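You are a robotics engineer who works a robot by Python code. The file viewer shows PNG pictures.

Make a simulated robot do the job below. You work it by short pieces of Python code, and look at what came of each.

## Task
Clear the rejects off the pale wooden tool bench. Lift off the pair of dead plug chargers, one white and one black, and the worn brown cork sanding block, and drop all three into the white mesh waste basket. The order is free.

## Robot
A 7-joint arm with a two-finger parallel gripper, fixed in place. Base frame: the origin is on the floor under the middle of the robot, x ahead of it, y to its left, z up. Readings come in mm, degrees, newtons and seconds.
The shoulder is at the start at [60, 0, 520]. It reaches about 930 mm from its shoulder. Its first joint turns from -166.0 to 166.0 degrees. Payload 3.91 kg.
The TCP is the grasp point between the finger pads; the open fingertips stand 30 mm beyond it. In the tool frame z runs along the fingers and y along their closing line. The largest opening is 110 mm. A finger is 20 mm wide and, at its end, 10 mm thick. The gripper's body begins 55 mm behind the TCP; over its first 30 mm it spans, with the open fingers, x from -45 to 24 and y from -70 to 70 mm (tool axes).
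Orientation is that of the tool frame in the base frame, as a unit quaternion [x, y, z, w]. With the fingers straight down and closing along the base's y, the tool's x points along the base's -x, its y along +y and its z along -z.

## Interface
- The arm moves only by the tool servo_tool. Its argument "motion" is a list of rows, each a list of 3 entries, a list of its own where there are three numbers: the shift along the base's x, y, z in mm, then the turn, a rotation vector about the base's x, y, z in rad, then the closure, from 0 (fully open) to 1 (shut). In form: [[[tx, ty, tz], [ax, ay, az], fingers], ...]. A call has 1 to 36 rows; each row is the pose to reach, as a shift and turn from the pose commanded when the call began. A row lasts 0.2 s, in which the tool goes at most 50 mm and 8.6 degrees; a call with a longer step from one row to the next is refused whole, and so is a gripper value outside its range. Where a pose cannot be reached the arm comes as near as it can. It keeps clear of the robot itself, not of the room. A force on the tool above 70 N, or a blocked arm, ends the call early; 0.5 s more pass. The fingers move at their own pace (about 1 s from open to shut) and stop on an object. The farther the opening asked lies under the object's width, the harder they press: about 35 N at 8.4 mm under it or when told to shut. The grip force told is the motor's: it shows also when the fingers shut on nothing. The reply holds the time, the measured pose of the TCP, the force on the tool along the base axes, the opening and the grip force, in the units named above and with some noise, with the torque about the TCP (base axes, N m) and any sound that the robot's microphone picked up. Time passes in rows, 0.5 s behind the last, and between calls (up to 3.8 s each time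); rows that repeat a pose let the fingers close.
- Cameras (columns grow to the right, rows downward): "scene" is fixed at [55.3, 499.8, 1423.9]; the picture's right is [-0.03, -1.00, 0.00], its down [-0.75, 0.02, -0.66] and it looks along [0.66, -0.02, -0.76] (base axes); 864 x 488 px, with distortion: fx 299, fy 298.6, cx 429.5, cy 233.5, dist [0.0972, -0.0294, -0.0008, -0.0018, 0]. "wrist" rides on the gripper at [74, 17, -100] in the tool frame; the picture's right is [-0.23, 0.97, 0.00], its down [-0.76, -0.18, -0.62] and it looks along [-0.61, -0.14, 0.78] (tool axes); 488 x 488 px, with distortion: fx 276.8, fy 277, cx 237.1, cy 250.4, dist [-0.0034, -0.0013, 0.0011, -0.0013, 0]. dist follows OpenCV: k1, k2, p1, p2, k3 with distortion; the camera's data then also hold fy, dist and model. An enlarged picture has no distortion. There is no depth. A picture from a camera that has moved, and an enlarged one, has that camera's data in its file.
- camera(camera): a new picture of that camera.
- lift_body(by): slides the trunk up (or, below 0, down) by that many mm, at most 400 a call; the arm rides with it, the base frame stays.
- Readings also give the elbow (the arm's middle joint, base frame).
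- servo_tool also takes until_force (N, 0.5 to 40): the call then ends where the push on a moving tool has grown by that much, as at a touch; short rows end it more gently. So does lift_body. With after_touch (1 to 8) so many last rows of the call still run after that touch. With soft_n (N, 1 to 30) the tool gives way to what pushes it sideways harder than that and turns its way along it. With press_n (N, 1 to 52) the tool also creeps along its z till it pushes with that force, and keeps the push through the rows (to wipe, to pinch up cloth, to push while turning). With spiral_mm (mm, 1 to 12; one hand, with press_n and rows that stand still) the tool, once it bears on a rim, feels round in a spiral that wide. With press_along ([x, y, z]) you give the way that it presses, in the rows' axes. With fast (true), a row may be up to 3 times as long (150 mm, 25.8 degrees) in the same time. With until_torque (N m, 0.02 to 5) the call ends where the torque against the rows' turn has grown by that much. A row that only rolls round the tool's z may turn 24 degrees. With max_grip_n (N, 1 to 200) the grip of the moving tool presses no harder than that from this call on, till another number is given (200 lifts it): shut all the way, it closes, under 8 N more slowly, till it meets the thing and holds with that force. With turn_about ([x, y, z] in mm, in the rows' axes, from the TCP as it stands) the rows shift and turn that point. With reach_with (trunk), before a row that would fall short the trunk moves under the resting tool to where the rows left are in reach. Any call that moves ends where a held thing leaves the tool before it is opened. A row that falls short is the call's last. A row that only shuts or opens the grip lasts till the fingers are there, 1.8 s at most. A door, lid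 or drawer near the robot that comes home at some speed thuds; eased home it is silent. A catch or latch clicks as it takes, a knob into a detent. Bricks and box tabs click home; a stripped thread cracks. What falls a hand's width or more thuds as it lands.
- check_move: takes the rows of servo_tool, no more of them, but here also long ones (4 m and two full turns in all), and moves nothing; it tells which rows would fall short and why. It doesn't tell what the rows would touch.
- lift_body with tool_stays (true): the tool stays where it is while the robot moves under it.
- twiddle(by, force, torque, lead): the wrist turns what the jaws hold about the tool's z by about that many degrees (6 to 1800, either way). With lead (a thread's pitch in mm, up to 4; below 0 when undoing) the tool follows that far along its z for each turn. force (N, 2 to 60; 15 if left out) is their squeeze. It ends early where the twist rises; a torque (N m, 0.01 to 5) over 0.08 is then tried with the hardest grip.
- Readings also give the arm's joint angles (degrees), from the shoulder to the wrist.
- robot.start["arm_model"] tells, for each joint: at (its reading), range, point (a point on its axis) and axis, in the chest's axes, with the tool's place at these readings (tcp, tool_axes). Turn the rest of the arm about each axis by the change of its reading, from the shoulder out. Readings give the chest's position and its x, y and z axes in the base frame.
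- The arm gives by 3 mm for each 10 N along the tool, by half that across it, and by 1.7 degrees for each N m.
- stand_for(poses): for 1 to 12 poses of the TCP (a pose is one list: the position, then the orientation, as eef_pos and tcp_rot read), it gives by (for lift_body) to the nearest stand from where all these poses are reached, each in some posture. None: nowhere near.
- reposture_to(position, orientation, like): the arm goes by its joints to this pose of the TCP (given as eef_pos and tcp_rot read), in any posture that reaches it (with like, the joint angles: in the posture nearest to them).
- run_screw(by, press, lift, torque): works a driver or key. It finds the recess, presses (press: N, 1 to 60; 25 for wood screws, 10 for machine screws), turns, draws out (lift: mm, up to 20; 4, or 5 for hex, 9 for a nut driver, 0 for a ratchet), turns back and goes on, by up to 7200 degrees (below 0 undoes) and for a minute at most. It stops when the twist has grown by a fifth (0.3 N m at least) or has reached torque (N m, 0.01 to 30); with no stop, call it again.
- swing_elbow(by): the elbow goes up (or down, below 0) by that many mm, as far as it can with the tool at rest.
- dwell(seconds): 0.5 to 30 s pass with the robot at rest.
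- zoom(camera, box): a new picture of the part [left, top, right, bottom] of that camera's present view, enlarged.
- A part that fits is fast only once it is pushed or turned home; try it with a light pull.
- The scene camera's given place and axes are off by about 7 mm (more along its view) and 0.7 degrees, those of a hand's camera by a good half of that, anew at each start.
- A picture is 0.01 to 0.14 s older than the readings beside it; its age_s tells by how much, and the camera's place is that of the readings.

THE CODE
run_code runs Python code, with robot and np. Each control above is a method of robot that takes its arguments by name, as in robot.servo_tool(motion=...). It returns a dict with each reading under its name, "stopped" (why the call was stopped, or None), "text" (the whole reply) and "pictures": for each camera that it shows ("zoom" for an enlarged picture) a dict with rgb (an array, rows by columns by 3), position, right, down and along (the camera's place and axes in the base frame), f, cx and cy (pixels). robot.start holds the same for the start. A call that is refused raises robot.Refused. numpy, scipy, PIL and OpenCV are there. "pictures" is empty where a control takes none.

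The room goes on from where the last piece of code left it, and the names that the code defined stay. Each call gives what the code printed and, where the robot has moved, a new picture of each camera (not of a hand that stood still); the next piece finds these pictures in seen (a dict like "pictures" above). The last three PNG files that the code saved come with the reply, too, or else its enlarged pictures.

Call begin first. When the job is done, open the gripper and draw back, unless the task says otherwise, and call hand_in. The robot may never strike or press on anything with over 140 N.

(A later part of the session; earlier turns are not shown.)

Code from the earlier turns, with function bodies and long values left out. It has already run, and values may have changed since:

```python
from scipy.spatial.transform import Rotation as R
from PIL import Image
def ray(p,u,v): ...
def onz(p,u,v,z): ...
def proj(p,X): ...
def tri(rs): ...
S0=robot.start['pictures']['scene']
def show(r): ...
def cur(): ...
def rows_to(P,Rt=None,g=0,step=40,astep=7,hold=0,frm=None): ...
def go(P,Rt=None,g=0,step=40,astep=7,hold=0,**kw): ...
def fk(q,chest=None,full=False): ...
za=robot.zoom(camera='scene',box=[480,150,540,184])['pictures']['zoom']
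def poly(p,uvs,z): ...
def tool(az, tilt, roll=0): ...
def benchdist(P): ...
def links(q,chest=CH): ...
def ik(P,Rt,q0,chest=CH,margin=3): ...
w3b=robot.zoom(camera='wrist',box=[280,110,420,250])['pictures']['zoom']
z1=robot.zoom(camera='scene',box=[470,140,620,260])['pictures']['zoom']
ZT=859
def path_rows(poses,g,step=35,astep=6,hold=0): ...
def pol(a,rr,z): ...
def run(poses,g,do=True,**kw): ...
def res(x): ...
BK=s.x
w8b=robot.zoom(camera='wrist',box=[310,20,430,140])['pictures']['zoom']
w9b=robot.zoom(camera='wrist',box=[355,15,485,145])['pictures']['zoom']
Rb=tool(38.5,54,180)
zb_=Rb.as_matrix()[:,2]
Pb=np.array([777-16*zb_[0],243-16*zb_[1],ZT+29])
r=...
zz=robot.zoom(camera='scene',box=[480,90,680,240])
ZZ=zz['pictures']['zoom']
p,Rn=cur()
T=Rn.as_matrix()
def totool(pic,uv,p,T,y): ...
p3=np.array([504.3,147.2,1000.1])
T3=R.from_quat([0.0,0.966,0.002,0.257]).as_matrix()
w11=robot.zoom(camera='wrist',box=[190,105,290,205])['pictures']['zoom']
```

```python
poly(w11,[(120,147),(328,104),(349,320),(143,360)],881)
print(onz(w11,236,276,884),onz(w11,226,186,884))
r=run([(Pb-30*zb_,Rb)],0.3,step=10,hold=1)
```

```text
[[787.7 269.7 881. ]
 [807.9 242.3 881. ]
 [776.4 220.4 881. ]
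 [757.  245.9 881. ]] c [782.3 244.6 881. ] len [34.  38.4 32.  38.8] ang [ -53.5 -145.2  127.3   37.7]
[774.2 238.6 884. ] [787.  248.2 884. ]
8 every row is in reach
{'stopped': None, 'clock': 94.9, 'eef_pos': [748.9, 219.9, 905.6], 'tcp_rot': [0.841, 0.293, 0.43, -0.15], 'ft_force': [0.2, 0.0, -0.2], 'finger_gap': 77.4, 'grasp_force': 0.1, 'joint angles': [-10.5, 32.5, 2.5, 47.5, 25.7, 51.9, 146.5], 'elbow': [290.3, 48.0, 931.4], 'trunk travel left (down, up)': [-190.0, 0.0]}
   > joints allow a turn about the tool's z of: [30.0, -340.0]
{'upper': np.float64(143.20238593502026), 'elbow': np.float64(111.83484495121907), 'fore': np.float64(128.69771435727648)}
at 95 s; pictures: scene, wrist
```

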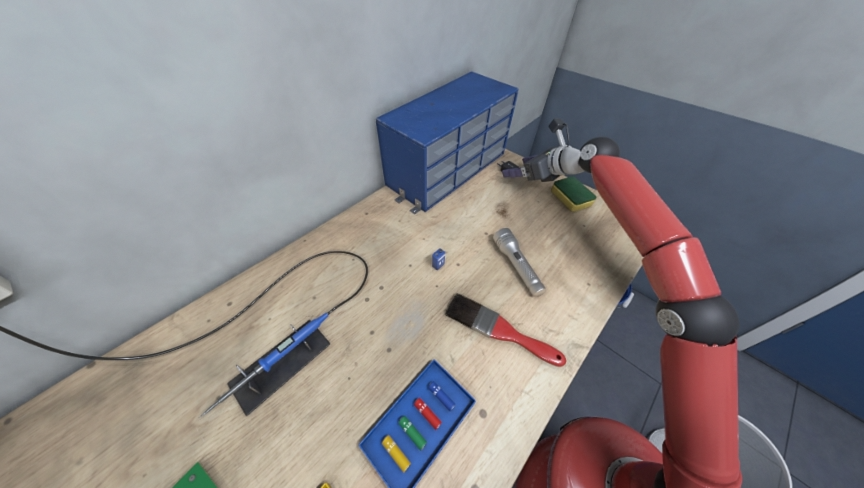

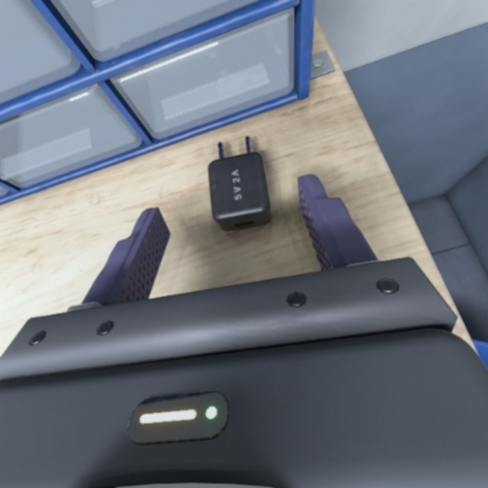

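```python
Pb=np.array([770.5,235,888.5])
print(robot.check_move(motion=rows_to(Pb,Rb,0.3,step=4))['text'])
r=go(Pb,Rb,g=0.3,step=4,until_force=5);print(links(r['joint angles'],np.array(r['chest position'])))
zz=robot.zoom(camera='scene',box=[480,110,640,220])
```

```text
every row is in reach
{'stopped': None, 'clock': 97.0, 'eef_pos': [771.1, 236.3, 887.4], 'tcp_rot': [0.841, 0.293, 0.43, -0.15], 'ft_force': [0.1, -0.2, 0.8], 'finger_gap': 77.4, 'grasp_force': 0.1, 'joint angles': [-11.9, 37.9, 1.9, 41.2, 24.9, 52.3, 148.0], 'elbow': [313.5, 54.6, 908.2], 'trunk travel left (down, up)': [-190.0, 0.0]}
   > joints allow a turn about the tool's z of: [30.0, -340.0]
{'upper': np.float64(114.58046094473808), 'elbow': np.float64(77.3773752301846), 'fore': np.float64(107.03295699819944)}
at 97 s; pictures: scene, wrist, 090_zoom.png
```

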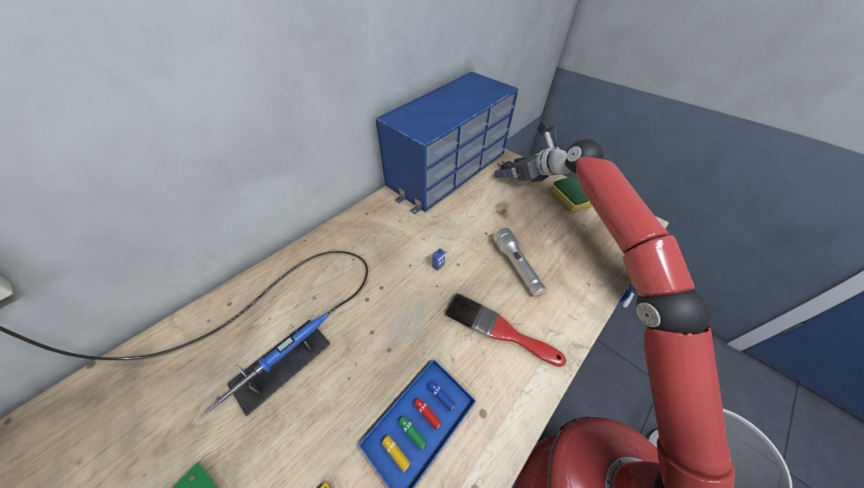

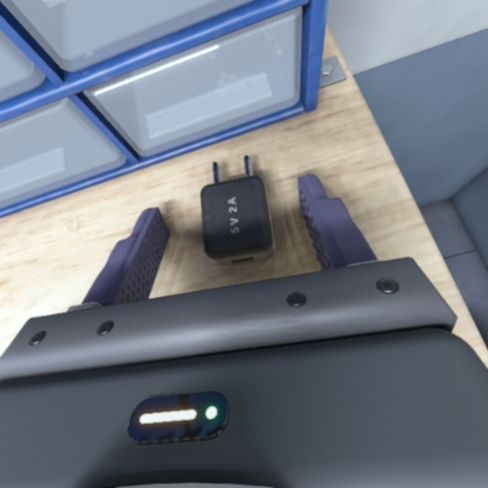

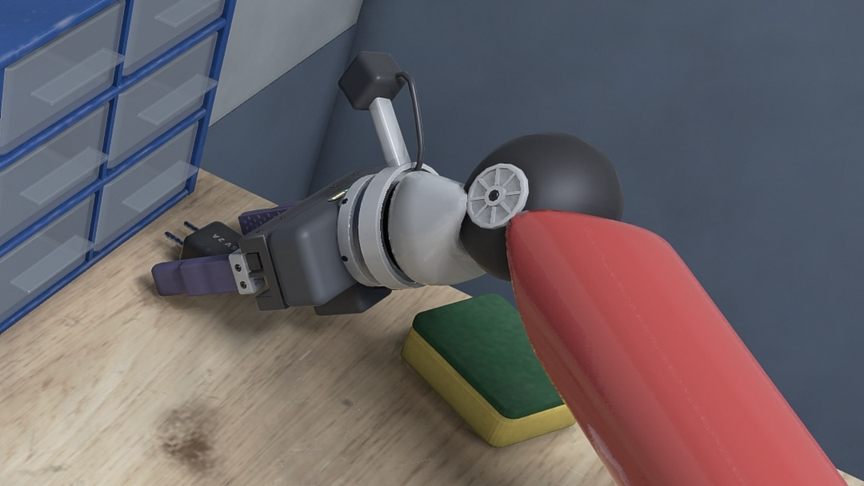

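```python
r=robot.servo_tool(motion=[[[0,0,0],[0,0,0],1]]*3,max_grip_n=25);show(r)
p,_=cur()
if 28<r['finger_gap']<42:
    r=run([(p+[-7,-5,12],Rb),(p-90*zb_+[0,0,8],Rb)],1,step=12,hold=2)
```

```text
{'stopped': None, 'clock': 99.2, 'eef_pos': [771.5, 235.2, 886.6], 'tcp_rot': [0.842, 0.294, 0.428, -0.15], 'ft_force': [0.3, -0.4, 0.8], 'finger_gap': 35.1, 'grasp_force': 22.8, 'joint angles': [-12.1, 38.4, 1.7, 40.2, 24.6, 53.1, 148.4], 'elbow': [316.4, 57.3, 904.5], 'trunk travel left (down, up)': [-190.0, 0.0]}
   > mean force: [0.01, -0.05, 0.01]
   > joints allow a turn about the tool's z of: [30.0, -340.0]
11 every row is in reach
{'stopped': None, 'clock': 101.5, 'eef_pos': [713.8, 191.7, 948.3], 'tcp_rot': [0.842, 0.294, 0.427, -0.15], 'ft_force': [-0.6, -0.5, 0.4], 'finger_gap': 35.1, 'grasp_force': 22.4, 'joint angles': [-8.3, 26.7, 2.1, 49.5, 26.6, 56.7, 146.3], 'elbow': [259.3, 29.8, 956.5], 'trunk travel left (down, up)': [-190.0, 0.0]}
   > mean force: [0.17, -0.09, -0.87]
   > joints allow a turn about the tool's z of: [30.0, -340.0]
{'upper': np.float64(174.71340159921164), 'elbow': np.float64(149.13759824376598), 'fore': np.float64(161.4921678124745)}
at 102 s; pictures: scene, wrist
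```

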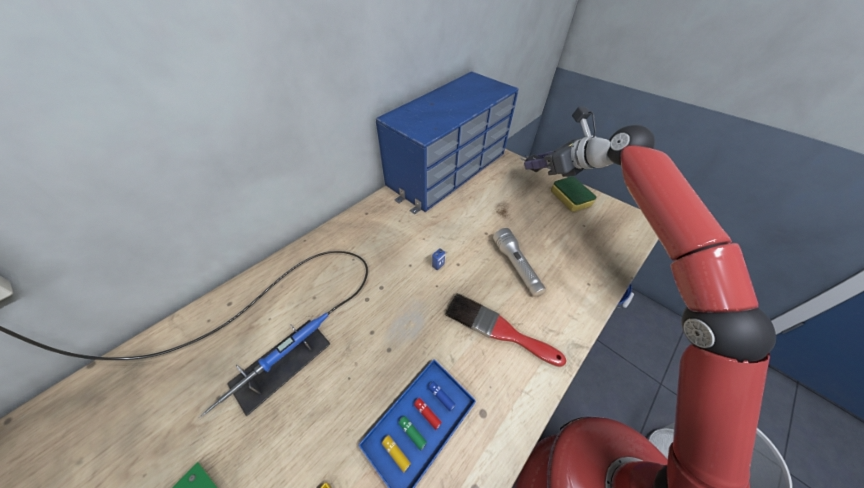

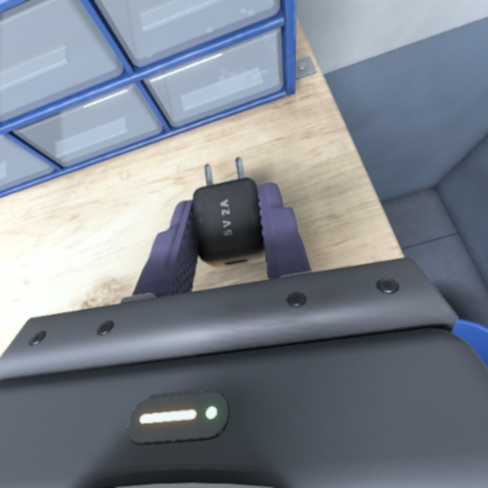

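```python
r=run([([620,90,995],tool(40,52,180)),(pol(-10,490,1000),tool(32,42,180)),(pol(-30,450,990),tool(18,30,180)),(pol(-52,425,950),tool(-4,16,180)),(pol(-76,418,870),tool(-28,0,180))],1,step=35,astep=6)
if r and r['stopped'] is None and r['finger_gap']>28:
    r=run([([BK[0],BK[1],355],tool(-28,0,180))],1,step=35,hold=1)
```

```text
27 every row is in reach
{'stopped': None, 'clock': 108.1, 'eef_pos': [163.2, -407.2, 869.9], 'tcp_rot': [0.97, -0.243, 0.003, 0.0], 'ft_force': [0.7, 0.0, -0.9], 'finger_gap': 35.1, 'grasp_force': 22.7, 'joint angles': [44.5, 7.3, -36.1, 78.4, 4.6, 95.6, 128.2], 'elbow': [99.4, -70.3, 1006.8], 'trunk travel left (down, up)': [-190.0, 0.0]}
   > joints allow a turn about the tool's z of: [40.0, -300.0]
{'upper': np.float64(279.5943837006291), 'elbow': np.float64(335.15714378649676), 'fore': np.float64(410.13963371363076)}
16 every row is in reach
{'stopped': None, 'clock': 112.5, 'eef_pos': [155.9, -406.3, 355.7], 'tcp_rot': [0.97, -0.243, -0.002, 0.001], 'ft_force': [0.2, -0.3, -1.2], 'finger_gap': 35.1, 'grasp_force': 22.9, 'joint angles': [64.0, 44.0, -15.0, 120.7, 32.7, 19.0, 102.0], 'elbow': [174.3, -261.6, 879.3], 'trunk travel left (down, up)': [-190.0, 0.0]}
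   > joints allow a turn about the tool's z of: [100.0, -360.0]
{'upper': np.float64(280.0876582784607), 'elbow': np.float64(386.0757339250942), 'fore': np.float64(434.5359352694481)}
at 113 s; pictures: scene, wrist
```

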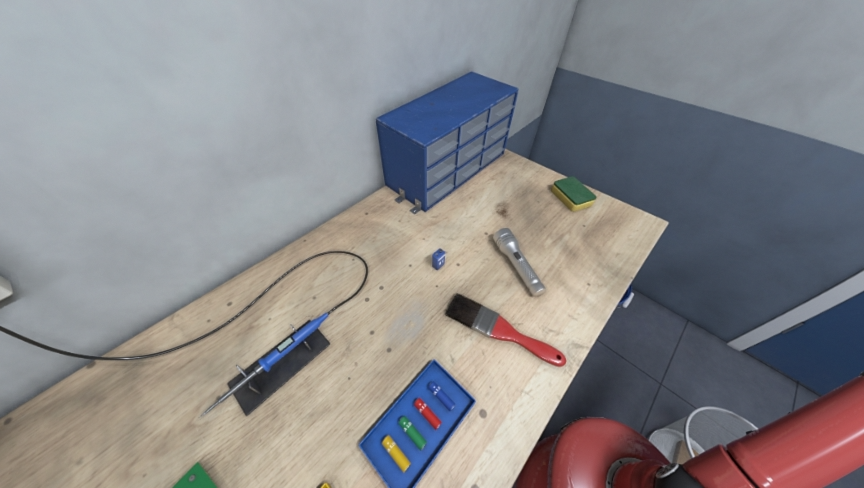

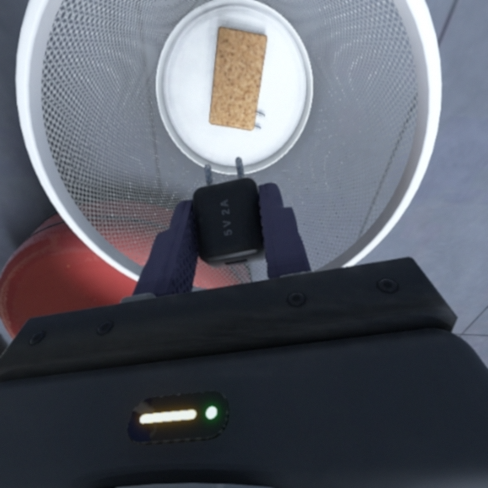

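```python
r=robot.lift_body(by=-115,until_force=8);show(r)
if r['stopped'] is None:
    r=robot.servo_tool(motion=[[[0,0,0],[0,0,0],0.3]]*6);show(r)
zz=robot.zoom(camera='wrist',box=[120,0,350,230])
```

```text
{'stopped': None, 'clock': 120.2, 'eef_pos': [155.2, -407.7, 240.3], 'tcp_rot': [0.97, -0.243, -0.002, 0.001], 'ft_force': [-0.3, 0.3, -0.3], 'finger_gap': 35.1, 'grasp_force': 22.6, 'joint angles': [65.2, 44.2, -13.6, 120.5, 30.3, 18.4, 104.1], 'elbow': [173.5, -265.3, 762.6], 'trunk travel left (down, up)': [-75.0, 115.0]}
{'stopped': None, 'clock': 122.0, 'eef_pos': [154.4, -405.9, 239.6], 'tcp_rot': [0.97, -0.244, -0.003, 0.0], 'ft_force': [0.2, -0.5, 0.4], 'finger_gap': 76.8, 'grasp_force': 0.1, 'joint angles': [65.2, 44.2, -13.7, 120.5, 30.3, 18.6, 104.1], 'elbow': [172.9, -265.6, 764.6], 'trunk travel left (down, up)': [-75.0, 115.0]}
   > mean force: [-0.08, -0.04, -0.11]
   > joints allow a turn about the tool's z of: [100.0, -360.0]
   > heard: thud
at 122 s; pictures: scene, wrist, 103_zoom.png
```

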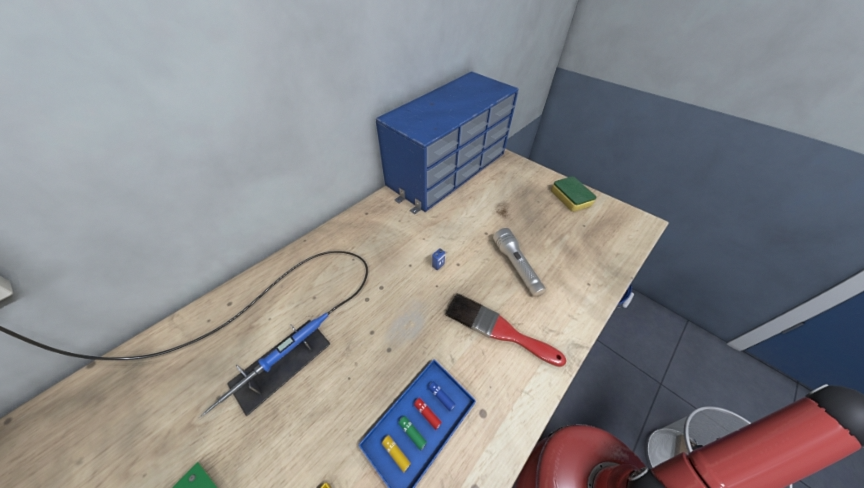

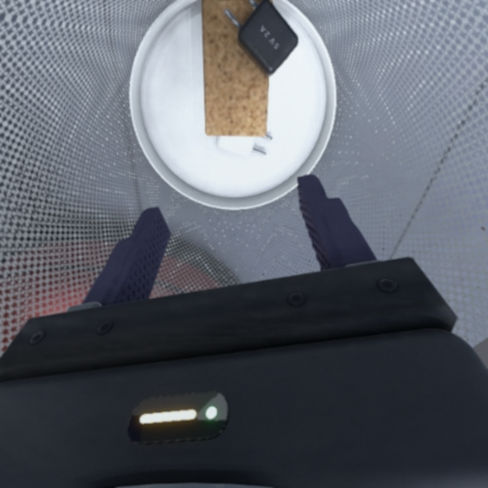

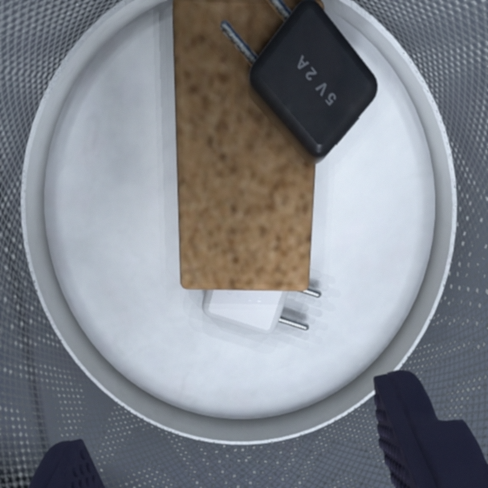

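```python
r=robot.lift_body(by=115);show(r)
r=run([([BK[0],BK[1],480],tool(-28,0,180)),([BK[0],BK[1],760],tool(-28,0,180))],0.0,step=35,hold=2)
r=robot.dwell(seconds=2)
zz=robot.zoom(camera='wrist',box=[150,0,320,170])
S1=robot.camera(camera='scene')['pictures']['scene']
a=S0['rgb'].astype(float);b=S1['rgb'].astype(float)
Image.fromarray(np.clip(np.abs(a-b)*3,0,255).astype(np.uint8)).save('diff.png')
Image.fromarray(zz['pictures']['zoom']['rgb']).save('basket.png')
```

```text
{'stopped': None, 'clock': 124.0, 'eef_pos': [154.8, -407.4, 354.8], 'tcp_rot': [0.97, -0.244, -0.003, 0.0], 'ft_force': [-0.1, 0.4, 0.3], 'finger_gap': 76.8, 'grasp_force': 0.1, 'joint angles': [65.2, 44.2, -13.7, 120.4, 30.1, 18.6, 104.3], 'elbow': [169.4, -265.5, 876.7], 'trunk travel left (down, up)': [-190.0, 0.0]}
14 every row is in reach
{'stopped': None, 'clock': 127.0, 'eef_pos': [158.6, -405.1, 761.4], 'tcp_rot': [0.971, -0.241, 0.002, 0.002], 'ft_force': [0.0, 0.4, 0.4], 'finger_gap': 109.8, 'grasp_force': 0.1, 'joint angles': [42.1, 5.9, -37.1, 97.7, 3.7, 77.2, 128.0], 'elbow': [96.2, -63.8, 1005.7], 'trunk travel left (down, up)': [-190.0, 0.0]}
   > mean force: [0.0, 0.21, 0.38]
   > joints allow a turn about the tool's z of: [40.0, -300.0]
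{'upper': np.float64(278.9048923114351), 'elbow': np.float64(333.278298736844), 'fore': np.float64(398.18326588423633)}
at 129 s; pictures: scene, wrist, diff.png, basket.png
```

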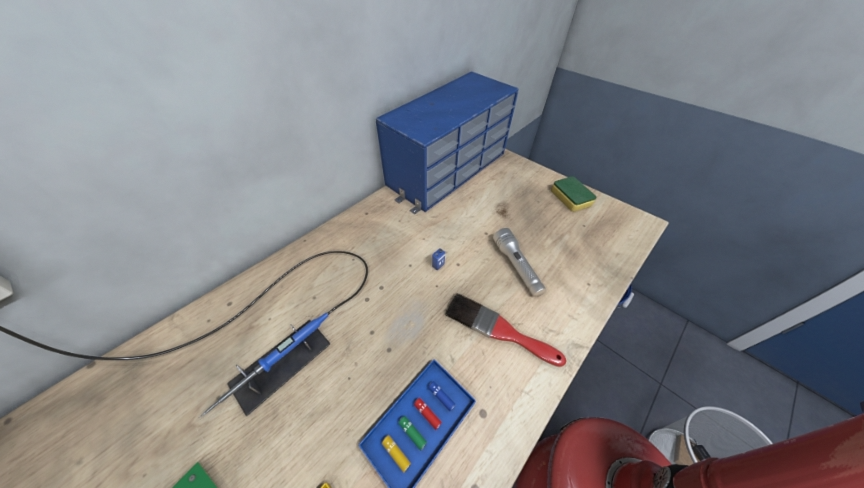

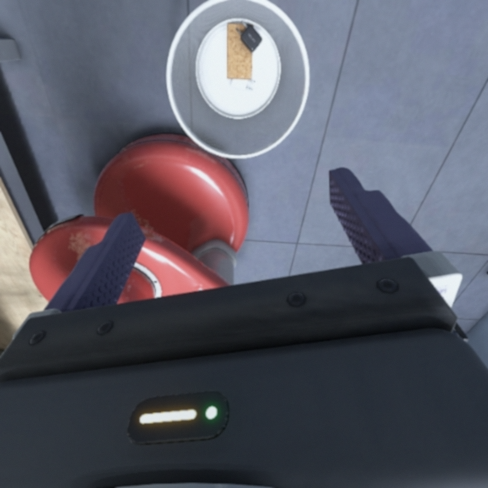

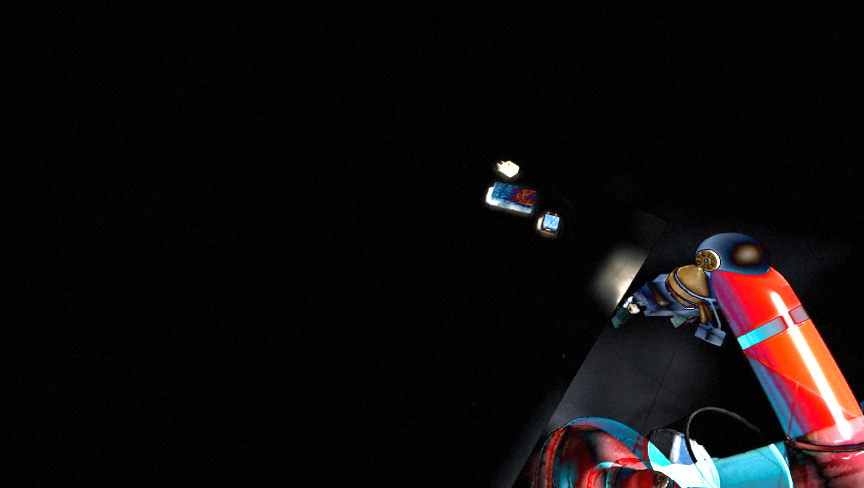

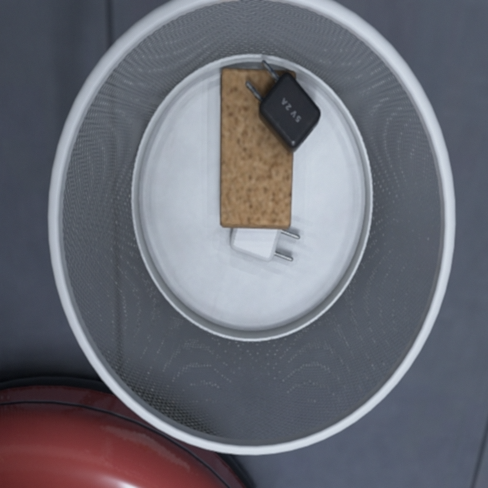

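Request:
hand_in()

```text
Handed in.
```

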